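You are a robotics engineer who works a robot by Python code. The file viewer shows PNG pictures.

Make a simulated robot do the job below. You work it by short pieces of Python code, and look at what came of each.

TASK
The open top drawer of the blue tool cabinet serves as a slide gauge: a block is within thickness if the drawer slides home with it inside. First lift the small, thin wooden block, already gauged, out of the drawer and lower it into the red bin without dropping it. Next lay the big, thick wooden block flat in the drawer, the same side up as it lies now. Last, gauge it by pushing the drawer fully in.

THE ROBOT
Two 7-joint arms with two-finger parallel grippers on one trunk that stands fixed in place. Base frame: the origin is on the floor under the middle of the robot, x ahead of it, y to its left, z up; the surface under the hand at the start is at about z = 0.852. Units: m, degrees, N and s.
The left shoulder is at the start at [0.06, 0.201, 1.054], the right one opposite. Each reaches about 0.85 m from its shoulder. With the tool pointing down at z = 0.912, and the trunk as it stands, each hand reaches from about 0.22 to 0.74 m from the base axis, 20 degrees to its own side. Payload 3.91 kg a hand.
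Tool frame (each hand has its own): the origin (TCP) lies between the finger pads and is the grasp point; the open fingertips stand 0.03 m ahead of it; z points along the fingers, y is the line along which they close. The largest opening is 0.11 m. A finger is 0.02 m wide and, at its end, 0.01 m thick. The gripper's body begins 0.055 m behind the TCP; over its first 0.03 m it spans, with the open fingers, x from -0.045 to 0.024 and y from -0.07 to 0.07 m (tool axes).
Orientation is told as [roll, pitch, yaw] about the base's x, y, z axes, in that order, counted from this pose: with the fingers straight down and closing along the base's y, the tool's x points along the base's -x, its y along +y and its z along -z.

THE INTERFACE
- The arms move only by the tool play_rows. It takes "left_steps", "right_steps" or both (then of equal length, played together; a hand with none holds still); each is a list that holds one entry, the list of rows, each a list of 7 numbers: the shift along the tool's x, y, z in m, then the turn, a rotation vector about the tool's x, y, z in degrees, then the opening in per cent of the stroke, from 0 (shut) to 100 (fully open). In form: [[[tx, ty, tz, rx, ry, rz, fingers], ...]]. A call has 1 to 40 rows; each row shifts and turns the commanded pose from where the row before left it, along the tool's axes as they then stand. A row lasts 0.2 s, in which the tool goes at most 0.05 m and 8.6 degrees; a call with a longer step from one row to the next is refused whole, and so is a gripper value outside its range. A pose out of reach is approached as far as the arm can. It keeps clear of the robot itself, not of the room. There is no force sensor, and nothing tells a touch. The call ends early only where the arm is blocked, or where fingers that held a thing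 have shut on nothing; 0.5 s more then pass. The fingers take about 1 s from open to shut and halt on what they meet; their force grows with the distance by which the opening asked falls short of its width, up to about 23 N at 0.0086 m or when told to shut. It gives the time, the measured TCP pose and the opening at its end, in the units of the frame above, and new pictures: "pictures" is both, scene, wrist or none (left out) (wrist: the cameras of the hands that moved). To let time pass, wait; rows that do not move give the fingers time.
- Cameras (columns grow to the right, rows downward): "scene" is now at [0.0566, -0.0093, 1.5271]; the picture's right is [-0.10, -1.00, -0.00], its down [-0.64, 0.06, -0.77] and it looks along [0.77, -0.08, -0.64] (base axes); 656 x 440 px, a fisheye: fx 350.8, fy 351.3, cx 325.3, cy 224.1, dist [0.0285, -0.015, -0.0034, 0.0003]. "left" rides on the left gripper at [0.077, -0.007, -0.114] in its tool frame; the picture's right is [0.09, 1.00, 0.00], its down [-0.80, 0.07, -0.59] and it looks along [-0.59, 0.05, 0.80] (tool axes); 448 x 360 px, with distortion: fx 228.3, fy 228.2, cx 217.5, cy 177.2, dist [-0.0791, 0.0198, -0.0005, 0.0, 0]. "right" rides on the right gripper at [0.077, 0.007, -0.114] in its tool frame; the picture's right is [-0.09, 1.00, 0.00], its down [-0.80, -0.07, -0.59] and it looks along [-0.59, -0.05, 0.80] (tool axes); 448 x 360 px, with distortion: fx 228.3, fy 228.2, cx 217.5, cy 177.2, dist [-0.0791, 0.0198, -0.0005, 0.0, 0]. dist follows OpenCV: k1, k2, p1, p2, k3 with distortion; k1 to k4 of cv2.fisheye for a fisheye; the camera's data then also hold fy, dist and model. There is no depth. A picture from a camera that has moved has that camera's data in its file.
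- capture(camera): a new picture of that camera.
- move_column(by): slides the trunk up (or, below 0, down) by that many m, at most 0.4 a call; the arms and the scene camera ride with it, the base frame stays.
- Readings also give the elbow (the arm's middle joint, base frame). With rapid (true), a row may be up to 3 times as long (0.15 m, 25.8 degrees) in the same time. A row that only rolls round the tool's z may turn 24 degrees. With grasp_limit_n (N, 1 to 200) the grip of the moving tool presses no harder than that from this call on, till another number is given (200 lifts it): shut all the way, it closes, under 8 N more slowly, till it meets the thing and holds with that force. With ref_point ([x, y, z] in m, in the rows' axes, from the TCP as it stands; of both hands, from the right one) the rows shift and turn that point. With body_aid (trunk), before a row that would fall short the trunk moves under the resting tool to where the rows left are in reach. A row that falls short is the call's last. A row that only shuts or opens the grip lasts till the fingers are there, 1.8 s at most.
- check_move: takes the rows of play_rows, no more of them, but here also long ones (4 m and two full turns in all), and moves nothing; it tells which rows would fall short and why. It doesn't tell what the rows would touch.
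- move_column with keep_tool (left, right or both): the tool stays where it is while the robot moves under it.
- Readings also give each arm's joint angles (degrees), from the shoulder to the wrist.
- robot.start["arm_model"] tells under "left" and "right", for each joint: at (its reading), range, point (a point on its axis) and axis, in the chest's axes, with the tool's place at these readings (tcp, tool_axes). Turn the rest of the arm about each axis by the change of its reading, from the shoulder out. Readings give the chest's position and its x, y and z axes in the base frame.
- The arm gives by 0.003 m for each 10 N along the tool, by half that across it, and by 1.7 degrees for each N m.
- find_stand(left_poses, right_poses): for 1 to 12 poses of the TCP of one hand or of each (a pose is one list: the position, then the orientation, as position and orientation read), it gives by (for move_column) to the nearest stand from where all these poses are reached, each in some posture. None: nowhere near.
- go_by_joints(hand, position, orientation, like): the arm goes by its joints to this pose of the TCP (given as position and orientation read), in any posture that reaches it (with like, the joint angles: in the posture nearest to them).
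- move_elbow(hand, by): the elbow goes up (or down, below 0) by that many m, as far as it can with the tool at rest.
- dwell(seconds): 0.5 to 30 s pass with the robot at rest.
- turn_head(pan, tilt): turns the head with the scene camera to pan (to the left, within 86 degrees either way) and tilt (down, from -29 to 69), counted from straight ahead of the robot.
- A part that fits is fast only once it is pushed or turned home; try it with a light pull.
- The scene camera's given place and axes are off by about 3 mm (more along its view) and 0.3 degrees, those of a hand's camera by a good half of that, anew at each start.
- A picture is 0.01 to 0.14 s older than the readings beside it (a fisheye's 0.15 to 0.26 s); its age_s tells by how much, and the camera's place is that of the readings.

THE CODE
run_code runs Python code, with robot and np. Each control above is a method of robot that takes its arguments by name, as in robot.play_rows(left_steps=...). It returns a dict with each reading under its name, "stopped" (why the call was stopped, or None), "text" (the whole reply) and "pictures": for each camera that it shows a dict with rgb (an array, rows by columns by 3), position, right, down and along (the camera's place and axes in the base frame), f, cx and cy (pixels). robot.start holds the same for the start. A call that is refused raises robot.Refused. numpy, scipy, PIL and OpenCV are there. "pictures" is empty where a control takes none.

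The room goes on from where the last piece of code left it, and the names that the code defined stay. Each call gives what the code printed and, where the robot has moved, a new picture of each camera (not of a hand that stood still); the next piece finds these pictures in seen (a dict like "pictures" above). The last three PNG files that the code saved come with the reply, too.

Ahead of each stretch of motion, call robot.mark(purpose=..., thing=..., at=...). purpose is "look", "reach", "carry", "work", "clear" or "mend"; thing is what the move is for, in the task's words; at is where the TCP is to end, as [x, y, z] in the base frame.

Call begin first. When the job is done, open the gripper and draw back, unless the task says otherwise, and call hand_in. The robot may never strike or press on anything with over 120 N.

Request:
begin()

```text
The code runs in /workdir/runs/start0.
t: 0.0
left_position: [0.3748, 0.0457, 1.2407]
left_orientation: [-0.1, 0.0, 0.0]
left_grip_width: 0.11
left_joint angles: [-44.5, 18.7, -3.8, 72.3, -14.2, 102.1, 39.3]
left_elbow: [0.1363, 0.2412, 1.3801]
right_position: [0.3451, -0.2841, 1.2939]
right_orientation: [0.0, 0.1, 0.0]
right_grip_width: 0.1101
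right_joint angles: [-1.7, 0.1, 13.4, 69.6, -21.3, 114.3, 7.0]
right_elbow: [0.0593, -0.318, 1.3722]
trunk travel left (down, up): [-0.498, 0.092]
chest position: [0.002, -0.0005, 1.0542]
chest axes: [[1.0, -0.0004, -0.0012], [0.0004, 1.0, 0.0005], [0.0012, -0.0005, 1.0]]
head pan, tilt: [-5.7, 39.6]
at 0 s; pictures: scene, right, left
```

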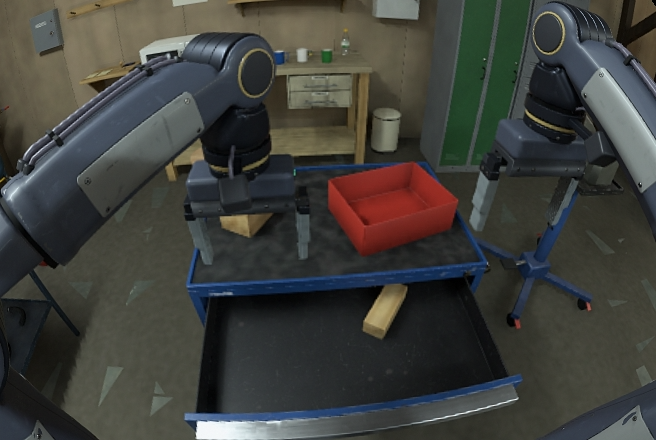

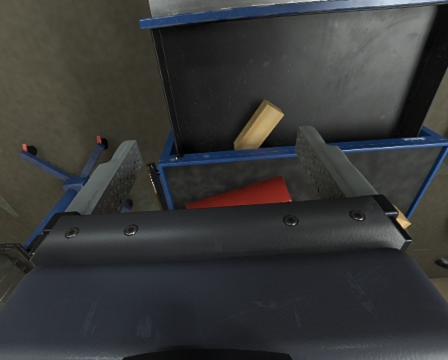

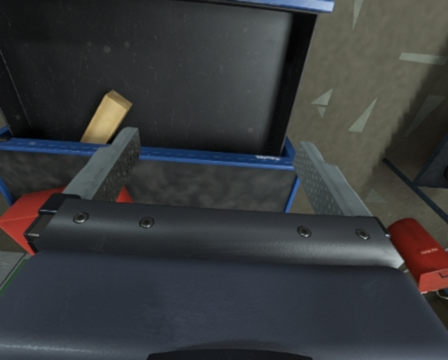

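```python
import cv2, json
from PIL import Image
s=robot.start
for k,v in s.items():
    if k not in('pictures',): print(k, v)
for c,p in s['pictures'].items():
    print(c,{k:v for k,v in p.items() if k!='rgb'})
    Image.fromarray(p['rgb']).resize((p['rgb'].shape[1]*2,p['rgb'].shape[0]*2),Image.LANCZOS).save(f's_{c}.png')
```

```text
stopped None
text t: 0.0
left_position: [0.3748, 0.0457, 1.2407]
left_orientation: [-0.1, 0.0, 0.0]
left_grip_width: 0.11
left_joint angles: [-44.5, 18.7, -3.8, 72.3, -14.2, 102.1, 39.3]
left_elbow: [0.1363, 0.2412, 1.3801]
right_position: [0.3451, -0.2841, 1.2939]
right_orientation: [0.0, 0.1, 0.0]
right_grip_width: 0.1101
right_joint angles: [-1.7, 0.1, 13.4, 69.6, -21.3, 114.3, 7.0]
right_elbow: [0.0593, -0.318, 1.3722]
trunk travel left (down, up): [-0.498, 0.092]
chest position: [0.002, -0.0005, 1.0542]
chest axes: [[1.0, -0.0004, -0.0012], [0.0004, 1.0, 0.0005], [0.0012, -0.0005, 1.0]]
head pan, tilt: [-5.7, 39.6]
t 0.0
left_position [0.3748, 0.0457, 1.2407]
left_orientation [-0.1, 0.0, 0.0]
left_grip_width 0.11
left_joint angles [-44.5, 18.7, -3.8, 72.3, -14.2, 102.1, 39.3]
left_elbow [0.1363, 0.2412, 1.3801]
right_position [0.3451, -0.2841, 1.2939]
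right_orientation [0.0, 0.1, 0.0]
right_grip_width 0.1101
right_joint angles [-1.7, 0.1, 13.4, 69.6, -21.3, 114.3, 7.0]
right_elbow [0.0593, -0.318, 1.3722]
trunk travel left (down, up) [-0.498, 0.092]
chest position [0.002, -0.0005, 1.0542]
chest axes [[1.0, -0.0004, -0.0012], [0.0004, 1.0, 0.0005], [0.0012, -0.0005, 1.0]]
head pan, tilt [-5.7, 39.6]
arm_model {'left': {'at': [-44.5, 18.68, -3.81, 72.28, -14.17, 102.07, 39.32], 'range': [[-129.0, 129.0], [-84.0, 118.0], [-147.0, 147.0], [2.0, 152.0], [-164.0, 164.0], [-115.0, 115.0], [-172.0, 172.0]], 'point': [[0.0589, 0.1467, -0.151], [0.0588, 0.202, 0.0002], [0.0818, 0.2136, 0.0982], [0.1356, 0.2407, 0.3271], [0.2111, 0.1788, 0.3481], [0.3714, 0.0472, 0.3928], [0.3715, 0.0472, 0.3228]], 'axis': [[-0.0011, 0.3434, 0.9392], [0.7012, 0.6699, -0.2441], [-0.2273, -0.1145, -0.9671], [0.6547, 0.7171, -0.2388], [-0.7559, 0.62, -0.2106], [0.6341, 0.7732, 0.0005], [-0.0015, 0.0006, 1.0]], 'slides': [False, False, False, False, False, False, False], 'tcp': [0.3717, 0.0471, 0.1878], 'tool_axes': [[-1.0, 0.0006, -0.0015], [0.0006, 1.0, -0.0006], [0.0015, -0.0006, -1.0]]}, 'right': {'at': [-1.71, 0.07, 13.42, 69.56, -21.29, 114.27, 6.99], 'range': [[-129.0, 129.0], [-84.0, 118.0], [-147.0, 147.0], [2.0, 152.0], [-164.0, 164.0], [-115.0, 115.0], [-172.0, 172.0]], 'point': [[0.0589, -0.1457, -0.1508], [0.0588, -0.2009, 0.0004], [0.0588, -0.2356, 0.0957], [0.0588, -0.3166, 0.318], [0.1491, -0.3055, 0.3591], [0.341, -0.2821, 0.4465], [0.3411, -0.2821, 0.3765]], 'axis': [[0.0011, 0.3424, -0.9396], [-0.0303, 0.9391, 0.3422], [0.0001, -0.3424, 0.9396], [-0.2614, 0.9069, 0.3305], [0.9045, 0.1106, 0.412], [-0.1212, 0.9926, -0.0004], [0.001, -0.0003, -1.0]], 'slides': [False, False, False, False, False, False, False], 'tcp': [0.3412, -0.2821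, 0.2415], 'tool_axes': [[-1.0, 0.0005, -0.001], [0.0005, 1.0, -0.0003], [0.001, -0.0003, -1.0]]}}
scene {'position': array([ 0.0566, -0.0093,  1.5271]), 'right': array([-9.930e-02, -9.951e-01, -4.000e-04]), 'down': array([-0.6354,  0.0637, -0.7696]), 'along': array([ 0.7658, -0.0762, -0.6385]), 'f': 350.8, 'cx': 325.3, 'cy': 224.1, 'fy': 351.3, 'dist': array([ 0.0285, -0.015 , -0.0034,  0.0003]), 'model': 'fisheye', 'age_s': 0.236}
right {'position': array([ 0.2667, -0.2771,  1.4087]), 'right': array([8.830e-02, 9.961e-01, 1.000e-04]), 'down': array([ 0.8016, -0.0711,  0.5936]), 'along': array([ 0.5913, -0.0523, -0.8048]), 'f': 228.3, 'cx': 217.5, 'cy': 177.2, 'fy': 228.2, 'dist': array([-0.0791,  0.0198, -0.0005,  0.    ,  0.    ]), 'model': 'radial', 'age_s': 0.045}
left {'position': array([0.2984, 0.0384, 1.3544]), 'right': array([-8.730e-02,  9.962e-01,  4.000e-04]), 'down': array([0.8021, 0.0701, 0.593 ]), 'along': array([ 0.5907,  0.0522, -0.8052]), 'f': 228.3, 'cx': 217.5, 'cy': 177.2, 'fy': 228.2, 'dist': array([-0.0791,  0.0198, -0.0005,  0.    ,  0.    ]), 'model': 'radial', 'age_s': 0.025}
at 0 s; pictures: s_scene.png, s_right.png, s_left.png
```

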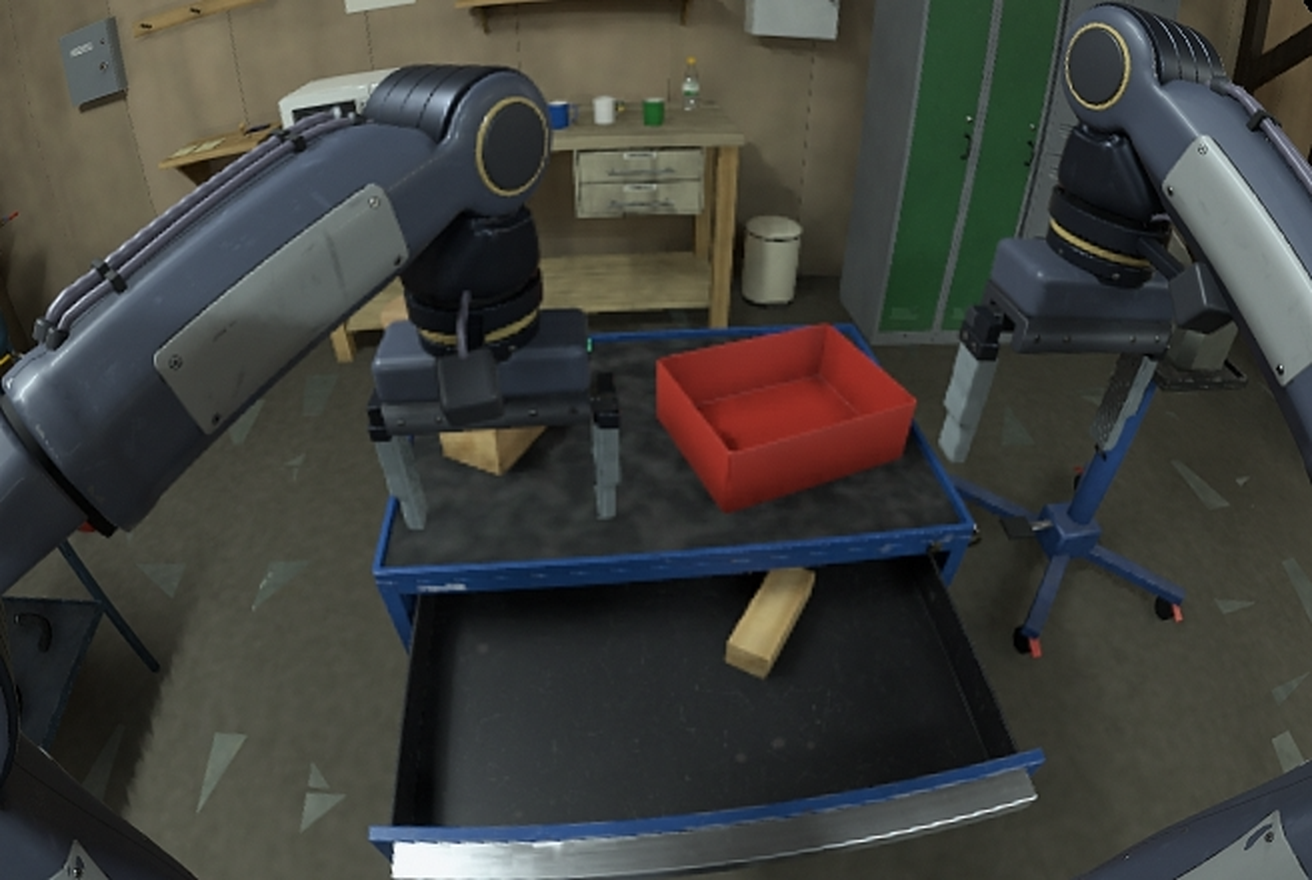

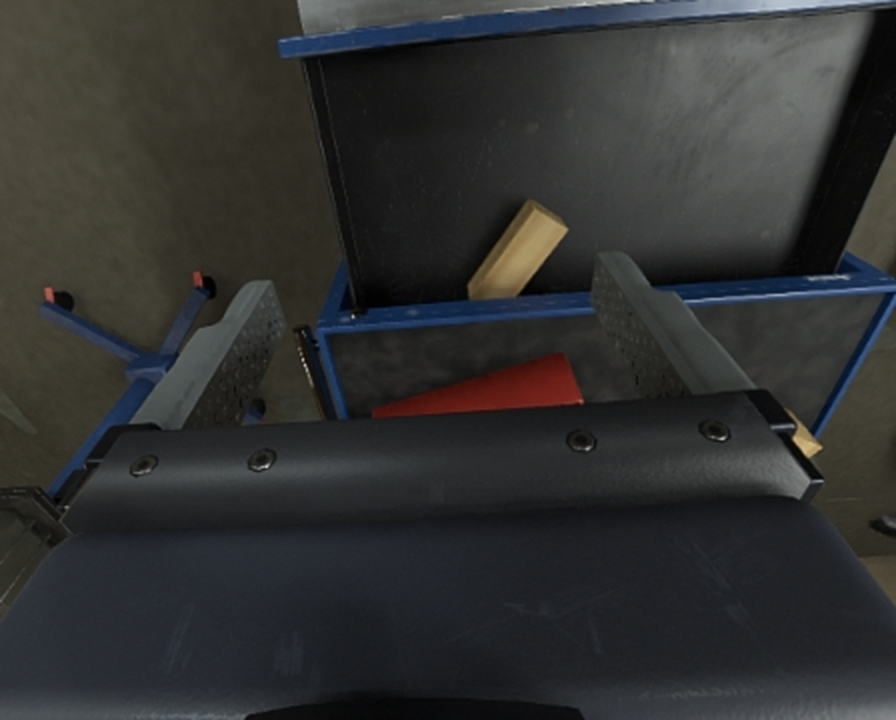

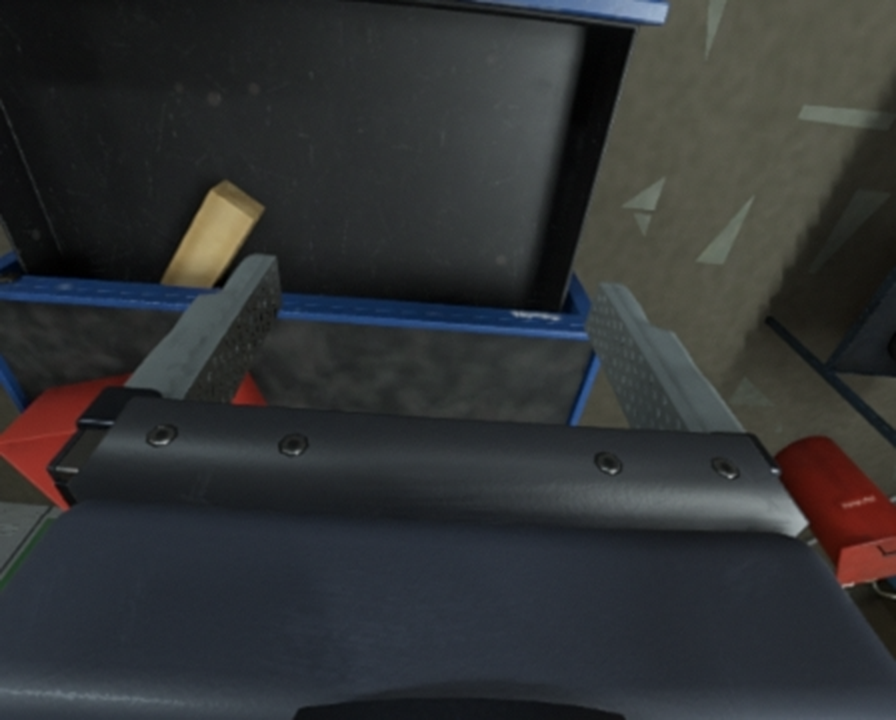

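```python
from scipy.spatial.transform import Rotation as Rot
from scipy.optimize import least_squares
def K(p): return np.array([[p['f'],0,p['cx']],[0,p.get('fy',p['f']),p['cy']],[0,0,1.]])
def Rc(p):
    M=np.array([p['right'],p['down'],p['along']],float).T
    U,_,Vt=np.linalg.svd(M); return U@Vt
def ray(p,uv):
    a=np.array(uv,float).reshape(1,1,2)
    if p['model']=='fisheye': n=cv2.fisheye.undistortPoints(a,K(p),np.array(p['dist'],float))
    else: n=cv2.undistortPointsIter(a,K(p),np.array(p['dist'],float),None,None,(3,100,1e-9))
    d=Rc(p)@np.array([*n.ravel(),1.]); return np.array(p['position'],float),d/np.linalg.norm(d)
def proj(p,X):
    X=np.atleast_2d(np.array(X,float)); c=(X-p['position'])@Rc(p)
    if p['model']=='fisheye': uv,_=cv2.fisheye.projectPoints(c.reshape(-1,1,3),np.zeros(3),np.zeros(3),K(p),np.array(p['dist'],float))
    else: uv,_=cv2.projectPoints(c.reshape(-1,1,3),np.zeros(3),np.zeros(3),K(p),np.array(p['dist'],float))
    return uv.reshape(-1,2)
def onz(p,uv,z):
    o,d=ray(p,uv); return o+d*(z-o[2])/d[2]
def tri(obs):
    A=np.zeros((3,3));b=np.zeros(3)
    for p,uv in obs:
        o,d=ray(p,uv);M=np.eye(3)-np.outer(d,d);A+=M;b+=M@o
    X=np.linalg.solve(A,b)
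    return X.round(4),[ (proj(p,X)[0]-uv).round(1).tolist() for p,uv in obs]
def zoom(p,box,name,sc=8,gain=1.0,pts=None,lines=None,step=10):
    x0,y0,x1,y1=box
    im=p['rgb'][y0:y1,x0:x1].astype(float)
    im=(255*np.clip(im/255,0,1)**(1/gain)).astype(np.uint8)
    im=cv2.resize(im,None,fx=sc,fy=sc,interpolation=cv2.INTER_CUBIC)
    f=lambda u,v:(int(round((u-x0+.5)*sc-.5)),int(round((v-y0+.5)*sc-.5)))
    for u in range((x0//step+1)*step,x1,step):
        a=f(u,y0)[0]; cv2.line(im,(a,0),(a,8),(255,255,0),1); cv2.putText(im,str(u),(a-12,20),0,.4,(255,255,0),1)
        for v in range((y0//step+1)*step,y1,step): cv2.circle(im,f(u,v),1,(0,255,255),-1)
    for v in range((y0//step+1)*step,y1,step):
        a=f(x0,v)[1]; cv2.line(im,(0,a),(8,a),(255,255,0),1); cv2.putText(im,str(v),(10,a+4),0,.4,(255,255,0),1)
    if pts is not None:
        for uv in proj(p,pts): cv2.circle(im,f(*uv),3,(255,0,255),1)
    if lines is not None:
        for a,b in lines:
            q=proj(p,np.linspace(a,b,20))
            for i in range(19): cv2.line(im,f(*q[i]),f(*q[i+1]),(0,255,0),1)
    Image.fromarray(im).save(name)
P0=robot.start['pictures']
zoom(P0['scene'],(340,265,440,355),'a.png',10,1.3)
zoom(P0['right'],(215,85,305,165),'b.png',10,1.3)
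zoom(P0['left'],(65,75,155,160),'c.png',10,1.3)
```

```text
at 0 s; pictures: a.png, b.png, c.png
```

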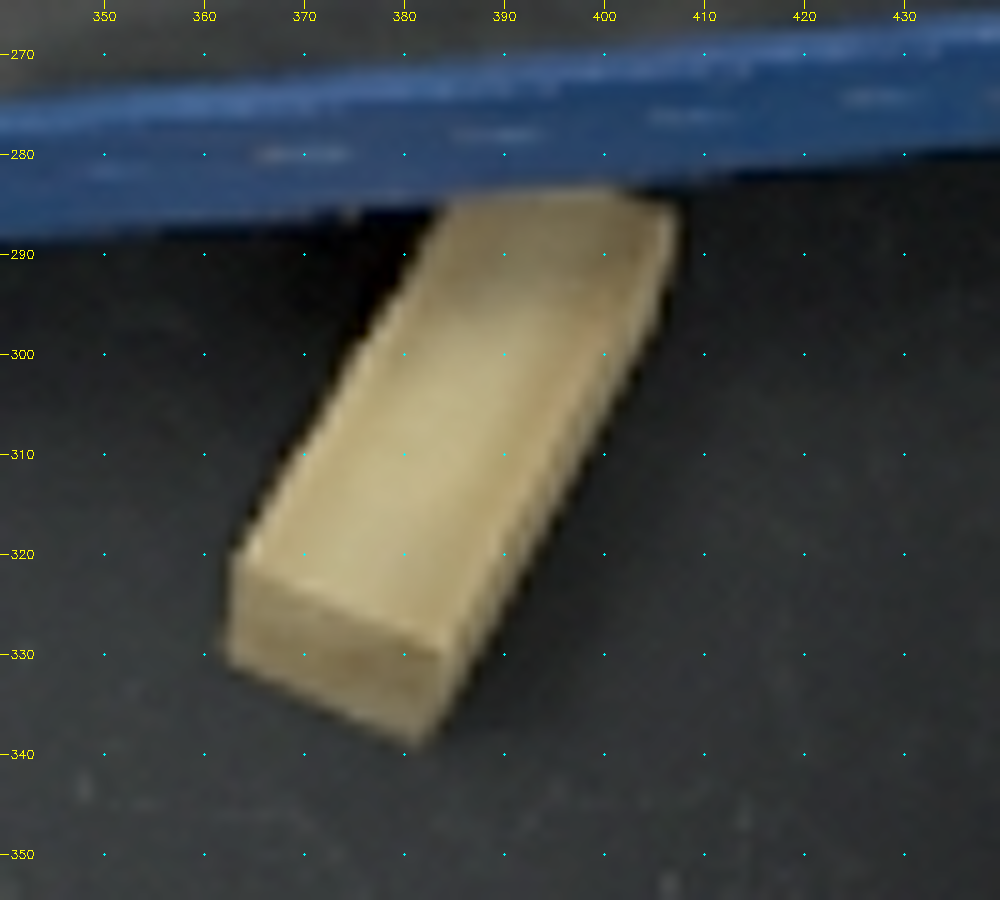

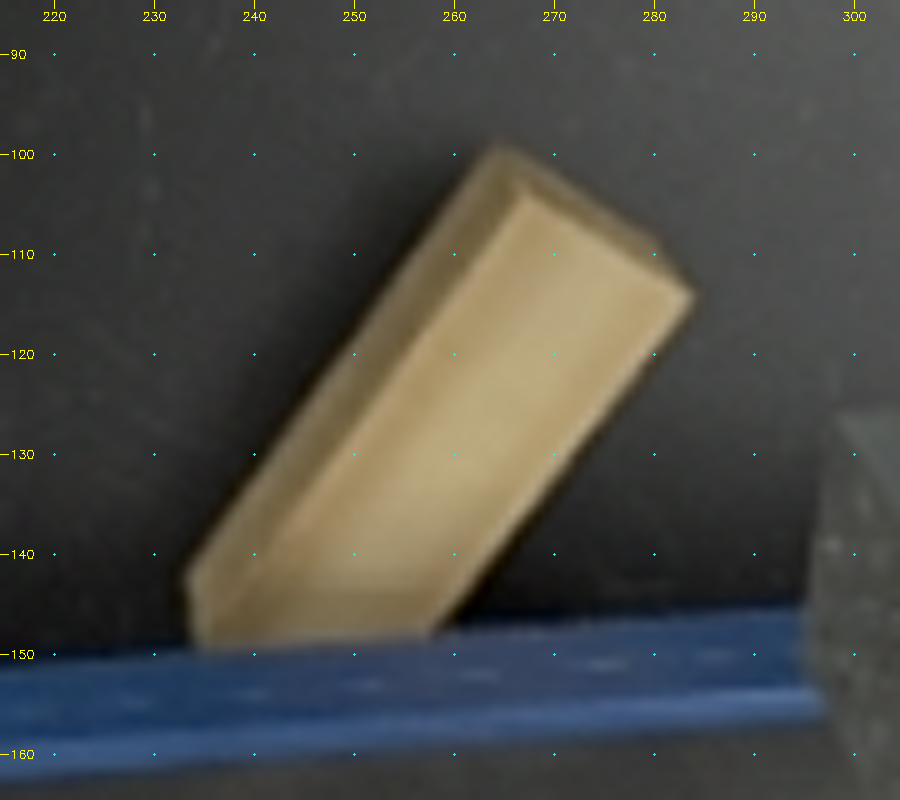

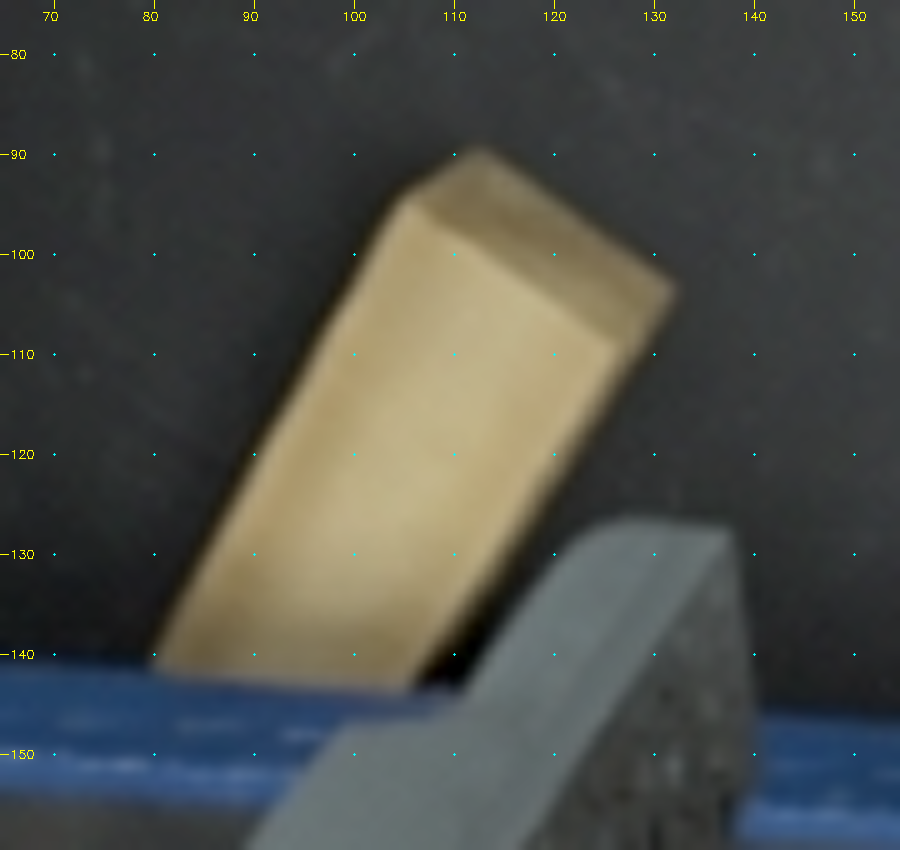

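```python
S,Rr,L=P0['scene'],P0['right'],P0['left']
print('top near right',tri([(S,(384,329.7)),(Rr,(267,103.7)),(L,(104.8,94.7))]))
print('top near left',tri([(S,(363,320.7)),(Rr,(284,114)),(L,(126.3,109.3))]))
print('bot near right',tri([(S,(381.7,339.5)),(Rr,(264.5,98.7)),(L,(112.5,89))]))
print('bot near left',tri([(S,(362,330.7)),(Rr,(280.5,108.7)),(L,(132.5,103.3))]))
print('bot far right',tri([(S,(405.5,296)),(Rr,(233,142.5))]))
zoom(S,(420,230,540,420),'a.png',6,1.5)
zoom(Rr,(125,0,215,190),'b.png',6,1.5)
zoom(S,(170,250,270,440),'c.png',6,1.5)
```

```text
top near right (array([ 0.4504, -0.177 ,  0.8927]), [[1.4, 1.3], [0.9, 1.2], [0.3, 0.2]])
top near left (array([ 0.478 , -0.1361,  0.8939]), [[1.4, 1.4], [1.0, 1.2], [0.4, 0.3]])
bot near right (array([ 0.4503, -0.1763,  0.8533]), [[1.1, 1.1], [0.8, 0.8], [0.2, 0.4]])
bot near left (array([ 0.4786, -0.1359,  0.8541]), [[0.8, 1.1], [0.6, 0.8], [0.0, 0.3]])
bot far right (array([ 0.5636, -0.2594,  0.8552]), [[0.7, 1.0], [0.6, 1.0]])
at 0 s; pictures: a.png, b.png, c.png
```

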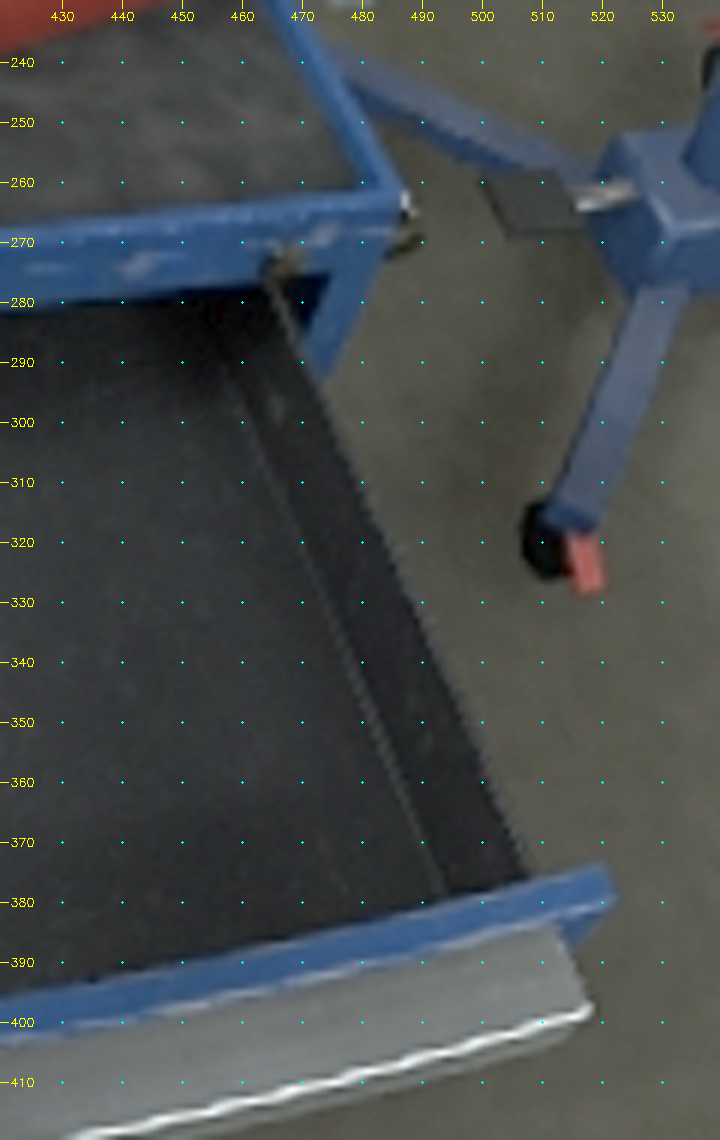

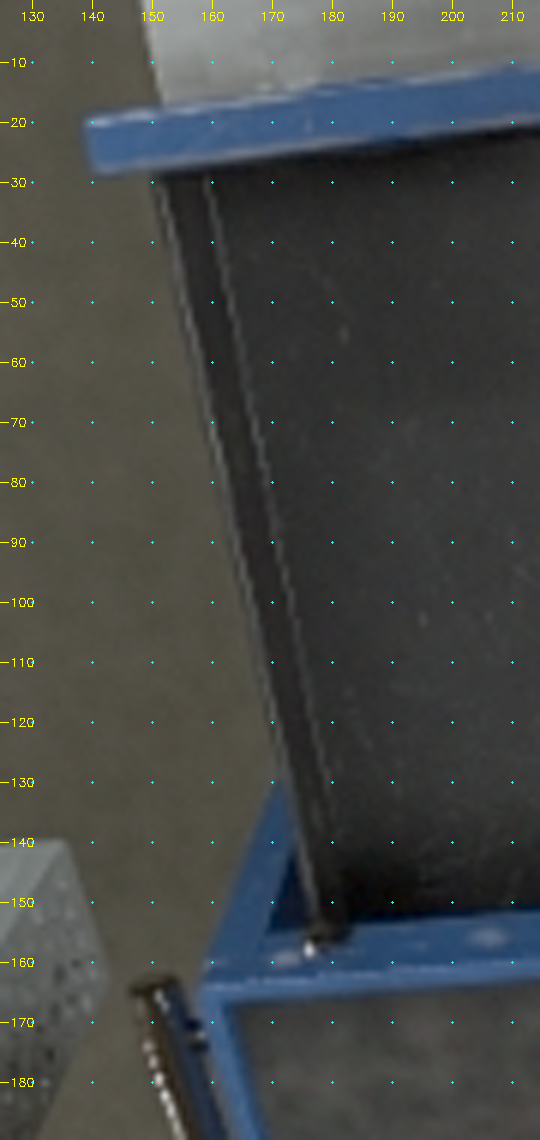

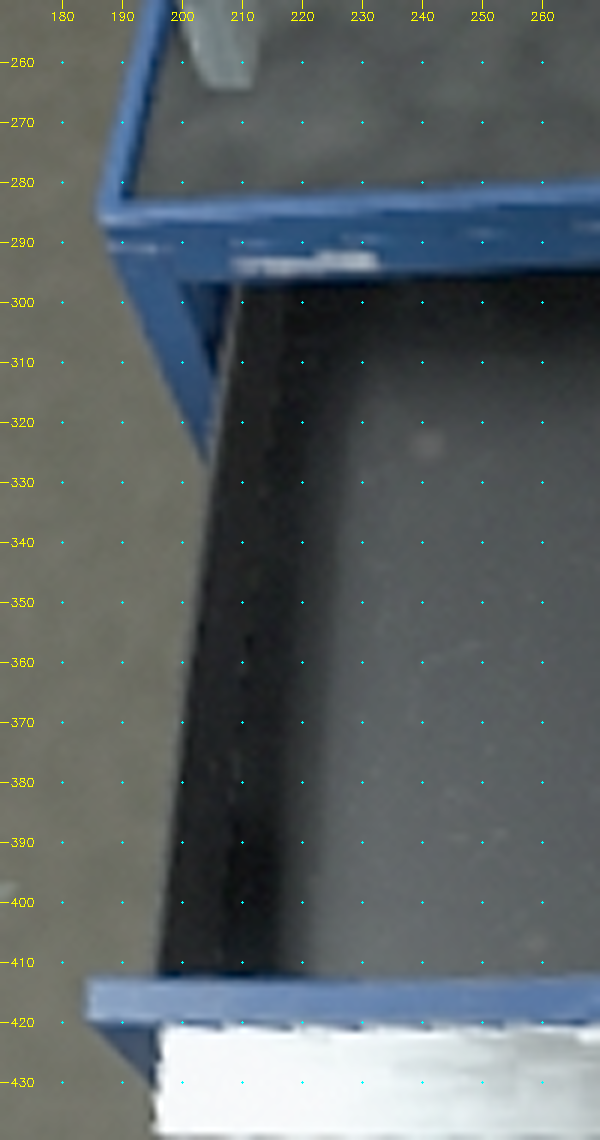

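```python
zoom(L,(245,0,345,220),'a.png',5,1.5)
zoom(Rr,(378,0,448,240),'b.png',5,1.5)
zoom(S,(310,150,480,270),'c.png',7,1.3)
```

```text
at 0 s; pictures: a.png, b.png, c.png
```

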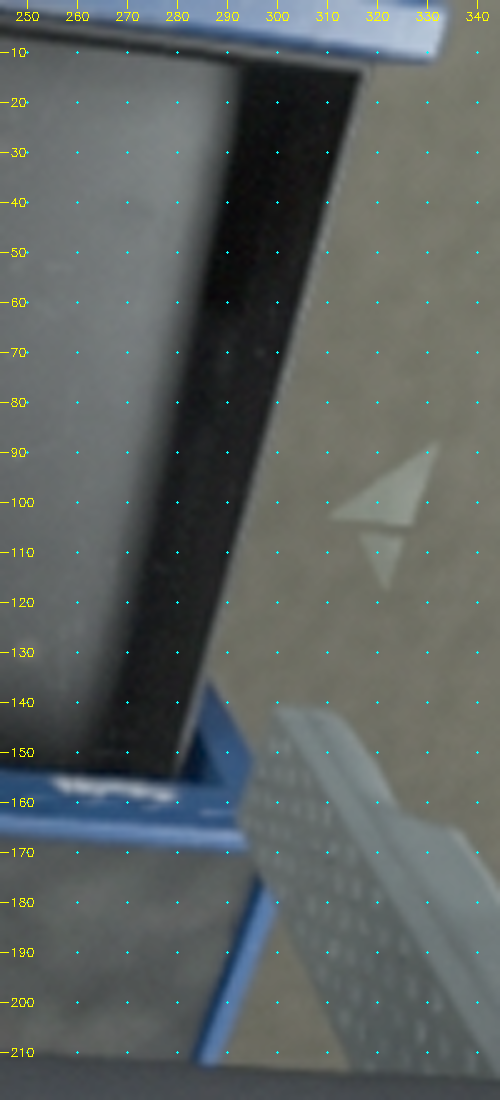

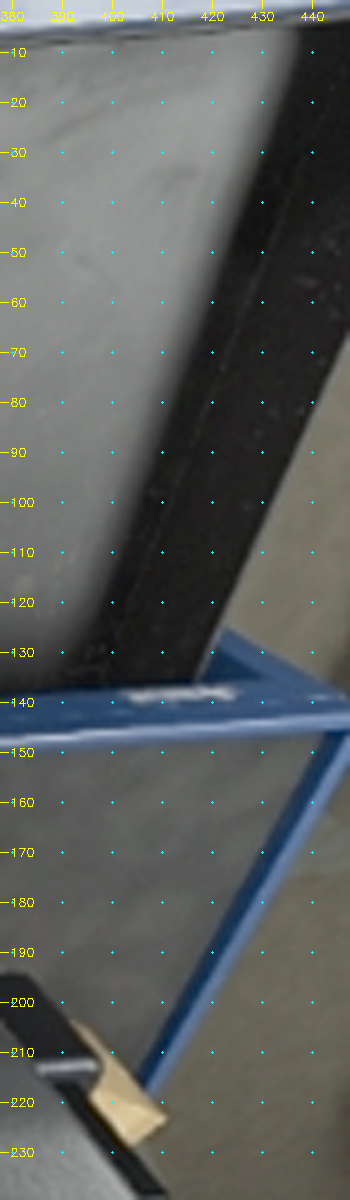

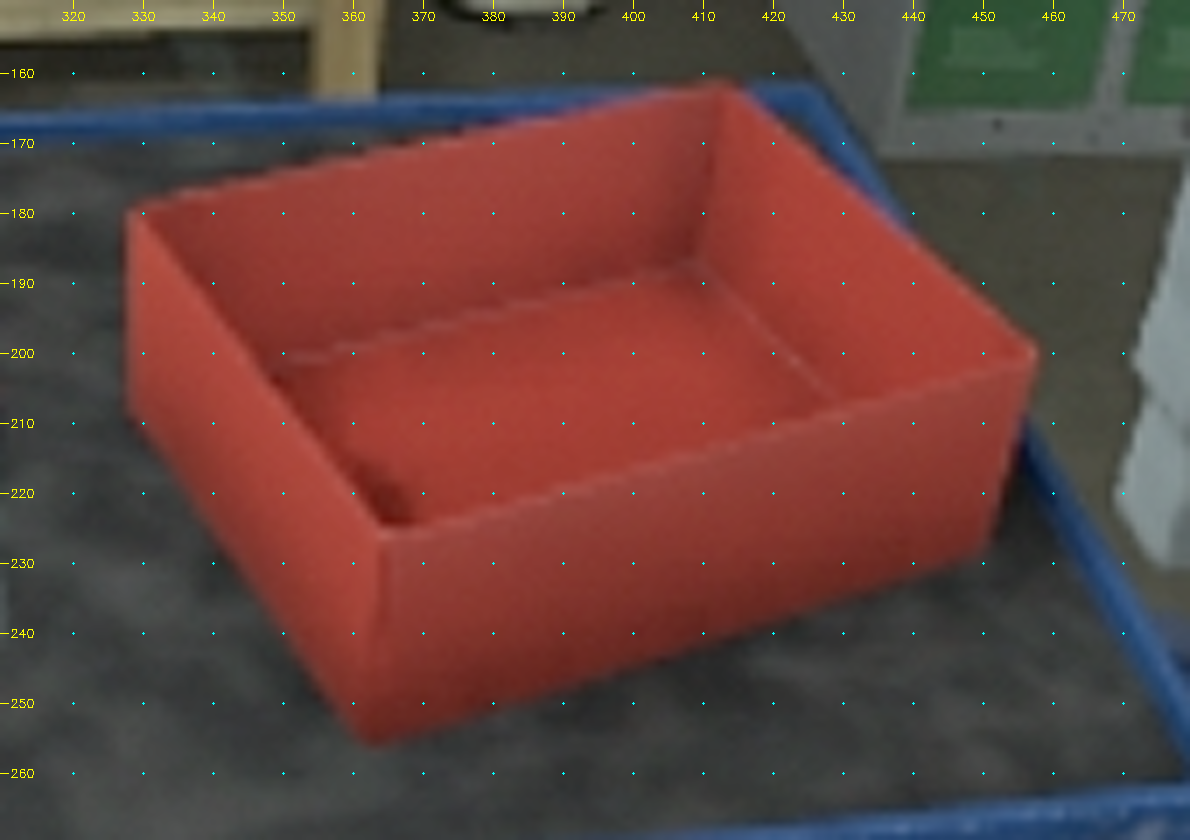

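```python
print('cab top FR',tri([(S,(486.5,263.5)),(Rr,(157.3,163.8))]))
print('cab lintel bottom R',tri([(S,(474.3,275.3)),(Rr,(169.7,155.3))]))
print('cab lintel bottom L',tri([(S,(199,296.8)),(Rr,(432.5,135.3)),(L,(286.5,156))]))
print('logo',tri([(S,(220.5,293.5)),(Rr,(414,138.3)),(L,(267.5,157.3))]))
print('drawer front R in',tri([(S,(519.7,373.5)),(Rr,(140,28.7))]))
print('drawer front R out',tri([(S,(522.5,380)),(Rr,(138.5,19.3))]))
print('drawer front L in',tri([(S,(184,413)),(L,(332,11.7))]))
zoom(Rr,(175,160,305,220),'a.png',8,1.5)
zoom(L,(0,170,140,260),'b.png',8,1.5)
zoom(S,(200,190,300,260),'c.png',10,1.3)
```

```text
cab top FR (array([ 0.5452, -0.4409,  0.9647]), [[0.9, 1.0], [0.9, 1.1]])
cab lintel bottom R (array([ 0.5449, -0.418 ,  0.9288]), [[0.6, 0.7], [0.6, 0.8]])
cab lintel bottom L (array([0.5349, 0.2128, 0.941 ]), [[3.0, 1.5], [0.3, 0.8], [2.9, 0.9]])
logo (array([0.539 , 0.1673, 0.9442]), [[1.4, 1.7], [0.7, 1.2], [0.9, 0.4]])
drawer front R in (array([ 0.2755, -0.4161,  0.9314]), [[1.1, 0.5], [1.2, 1.0]])
drawer front R out (array([ 0.2605, -0.4152,  0.9323]), [[0.8, 0.3], [0.9, 0.8]])
drawer front L in (array([0.2752, 0.2173, 0.9323]), [[1.3, 0.3], [1.5, 0.3]])
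at 0 s; pictures: a.png, b.png, c.png
```

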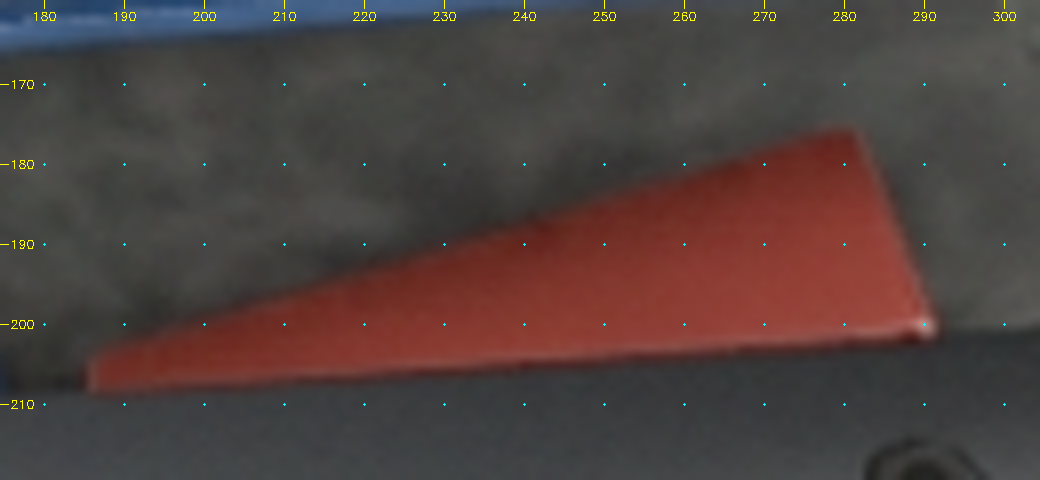

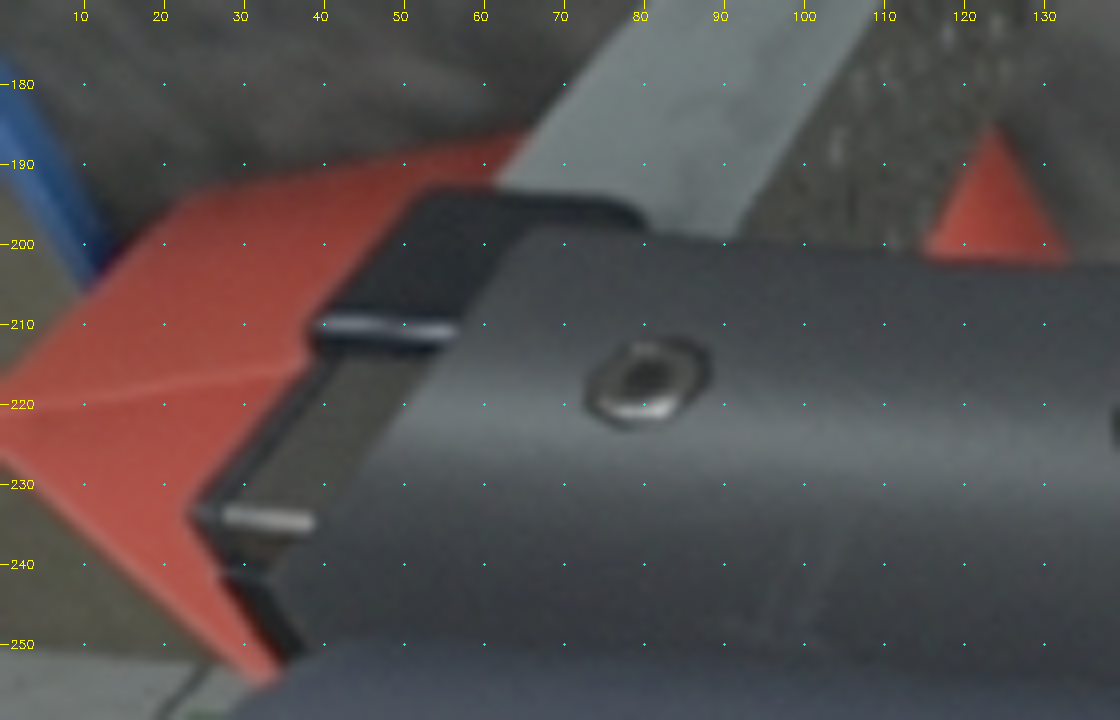

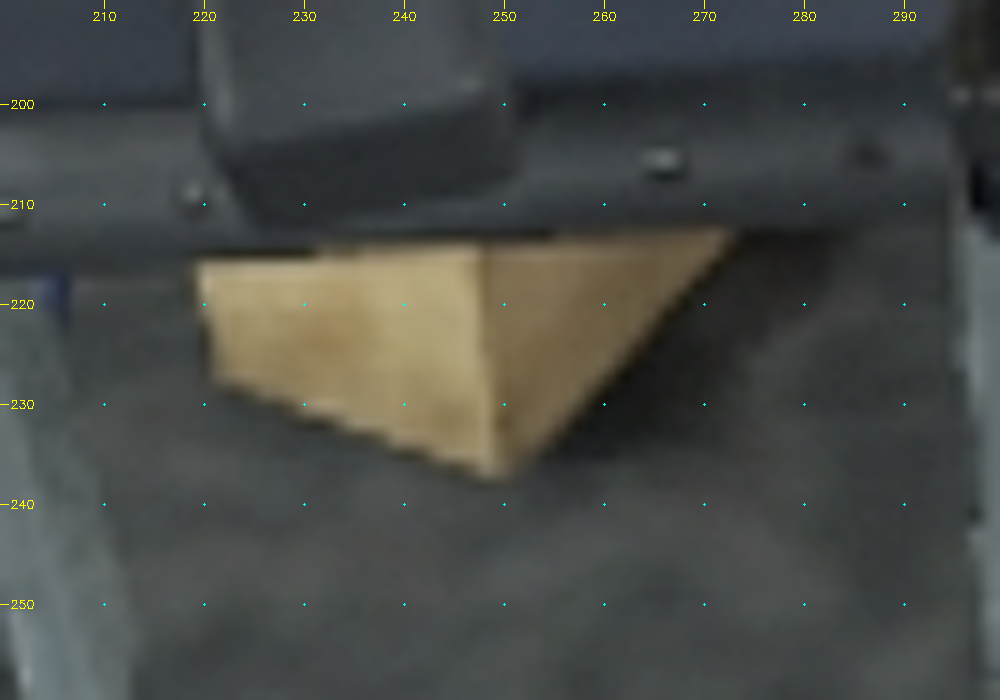

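```python
print('bin bottom near',tri([(S,(362.5,256.5)),(Rr,(281.5,175)),(L,(123.7,184))]))
print('bin top near',tri([(S,(364.3,226)),(Rr,(291,200.5))]))
print('bin bottom right',tri([(S,(450.3,228.5)),(Rr,(185,204.3)),(L,(23.5,193.5))]))
for z in (1.025,1.03,1.035):
    print(z,[onz(S,uv,z).round(3) for uv in [(364.3,226),(457.7,199.7),(413,161),(327.7,179.5)]])
for z in (.95,.955,.96):
    print(z,[onz(S,uv,z).round(3) for uv in [(362.5,256.5),(450.3,228.5),(409,186.5),(327.7,208.5)]])
    print(' thick',[onz(S,uv,z).round(3) for uv in [(221,227.7),(249.7,238),(273.5,212.7)]])
for z in (1.01,1.02,1.03,1.04): print(onz(Rr,(411.5,223),z))
print('cab top', [onz(S,uv,.965).round(3) for uv in [(186,286.5),(486.5,263.5),(426,161.5),(340,277.7)]])
print('handle', [onz(S,uv,.925).round(3) for uv in [(518,398),(512,383.5),(195.5,421),(195,438),(430,419.5)]])
zoom(S,(170,360,360,440),'a.png',6,1.5)
zoom(S,(350,360,540,440),'b.png',6,1.5)
zoom(Rr,(380,190,430,240),'c.png',14,1.2)
```

```text
bin bottom near (array([ 0.6196, -0.1473,  0.9528]), [[-2.0, 0.2], [-0.0, 3.4], [-1.6, -3.9]])
bin top near (array([ 0.61  , -0.1482,  1.0497]), [[0.4, 1.4], [0.5, 1.4]])
bin bottom right (array([ 0.6849, -0.4009,  0.9557]), [[0.9, 1.6], [0.7, 0.5], [-0.0, 1.2]])
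1.025 [array([ 0.643, -0.155,  1.025]), array([ 0.722, -0.418,  1.025]), array([ 0.924, -0.358,  1.025]), array([ 0.843, -0.094,  1.025])]
1.03 [array([ 0.638, -0.154,  1.03 ]), array([ 0.716, -0.414,  1.03 ]), array([ 0.916, -0.354,  1.03 ]), array([ 0.835, -0.093,  1.03 ])]
1.035 [array([ 0.632, -0.152,  1.035]), array([ 0.709, -0.41 ,  1.035]), array([ 0.907, -0.351,  1.035]), array([ 0.827, -0.092,  1.035])]
0.95 [array([ 0.623, -0.153,  0.95 ]), array([ 0.698, -0.405,  0.95 ]), array([ 0.901, -0.348,  0.95 ]), array([ 0.814, -0.091,  0.95 ])]
 thick [array([0.761, 0.195, 0.95 ]), array([0.714, 0.115, 0.95 ]), array([0.811, 0.056, 0.95 ])]
0.955 [array([ 0.618, -0.151,  0.955]), array([ 0.692, -0.401,  0.955]), array([ 0.893, -0.345,  0.955]), array([ 0.808, -0.091,  0.955])]
 thick [array([0.755, 0.193, 0.955]), array([0.708, 0.114, 0.955]), array([0.804, 0.056, 0.955])]
0.96 [array([ 0.613, -0.15 ,  0.96 ]), array([ 0.687, -0.398,  0.96 ]), array([ 0.886, -0.342,  0.96 ]), array([ 0.801, -0.09 ,  0.96 ])]
 thick [array([0.749, 0.191, 0.96 ]), array([0.702, 0.113, 0.96 ]), array([0.798, 0.055, 0.96 ])]
[0.76071558 0.20854516 1.01      ]
[0.74832492 0.19636444 1.02      ]
[0.73593426 0.18418372 1.03      ]
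[0.7235436  0.17200301 1.04      ]
cab top [array([0.55 , 0.246, 0.965]), array([ 0.548, -0.44 ,  0.965]), array([ 1.023, -0.444,  0.965]), array([ 0.55 , -0.09 ,  0.965])]
handle [array([ 0.23 , -0.393,  0.925]), array([ 0.263, -0.392,  0.925]), array([0.264, 0.199, 0.925]), array([0.231, 0.198, 0.925]), array([ 0.231, -0.21 ,  0.925])]
at 0 s; pictures: a.png, b.png, c.png
```

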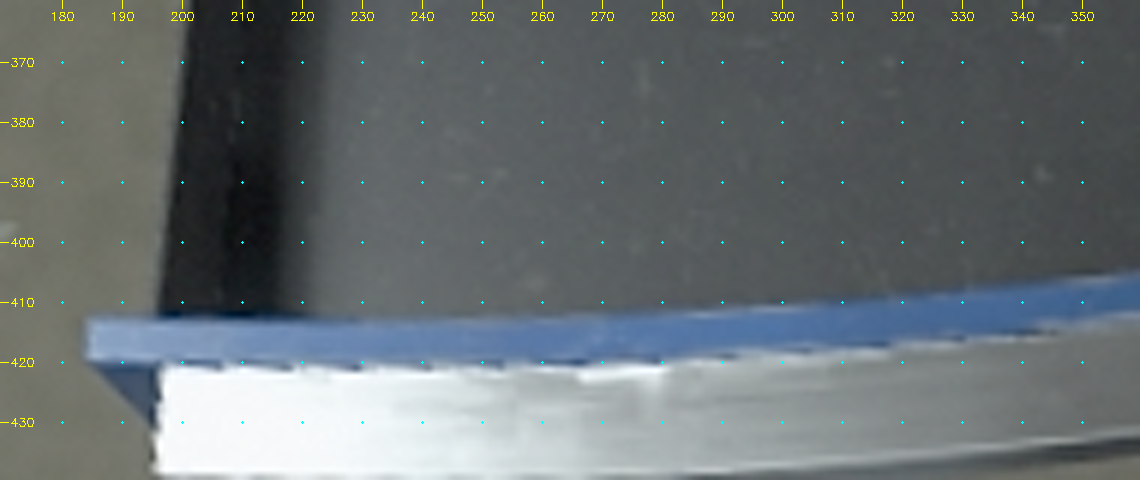

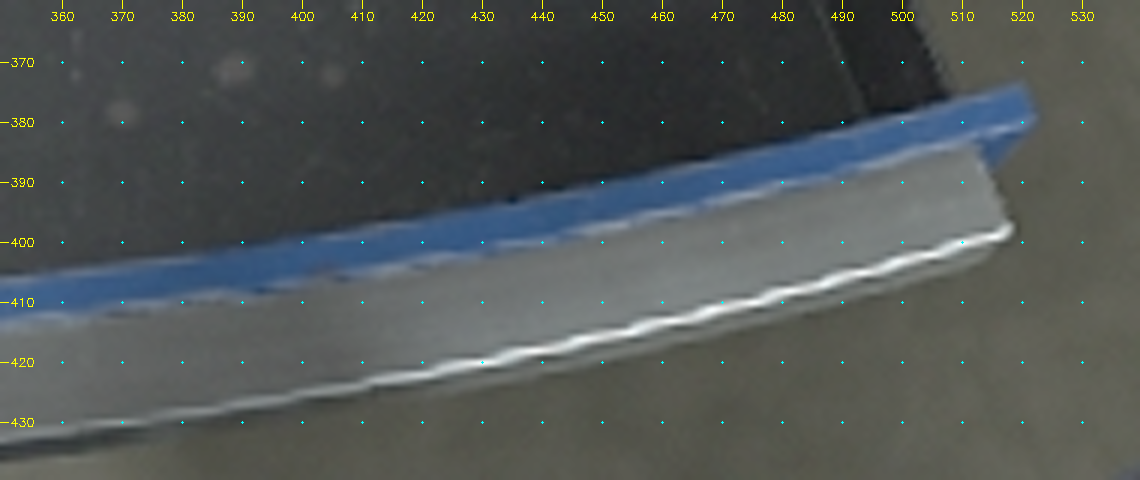

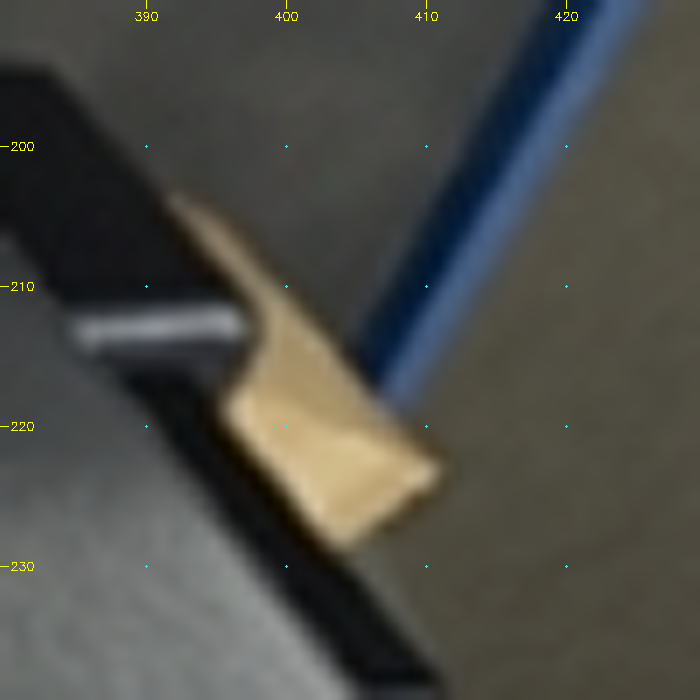

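```python
R0=np.diag([-1.,1,-1])
def Rof(o): return Rot.from_euler('xyz',o,degrees=True).as_matrix()@R0
def oof(R): return Rot.from_matrix(R@R0).as_euler('xyz',degrees=True)
def boxl(lo,hi,R=np.eye(3),t=np.zeros(3)):
    c=np.array([[x,y,z] for x in(lo[0],hi[0]) for y in (lo[1],hi[1]) for z in (lo[2],hi[2])])@R.T+t
    return [(c[i],c[j]) for i in range(8) for j in range(i+1,8) if bin(i^j).count('1')==1]
ls=[]
for h in('left','right'):
    R=Rof(s[h+'_orientation']);t=np.array(s[h+'_position'])
    ls+=boxl((-.045,-.07,-.085),(.024,.07,-.055),R,t)+boxl((-.01,.055,-.055),(.01,.065,.03),R,t)+boxl((-.01,-.065,-.055),(.01,-.055,.03),R,t)
zoom(S,(455,90,635,245),'a.png',6,1.6,lines=ls,pts=[Rr['position']],step=20)
zoom(S,(170,130,330,275),'b.png',6,1.6,lines=ls,pts=[L['position']],step=20)
```

```text
at 0 s; pictures: a.png, b.png
```

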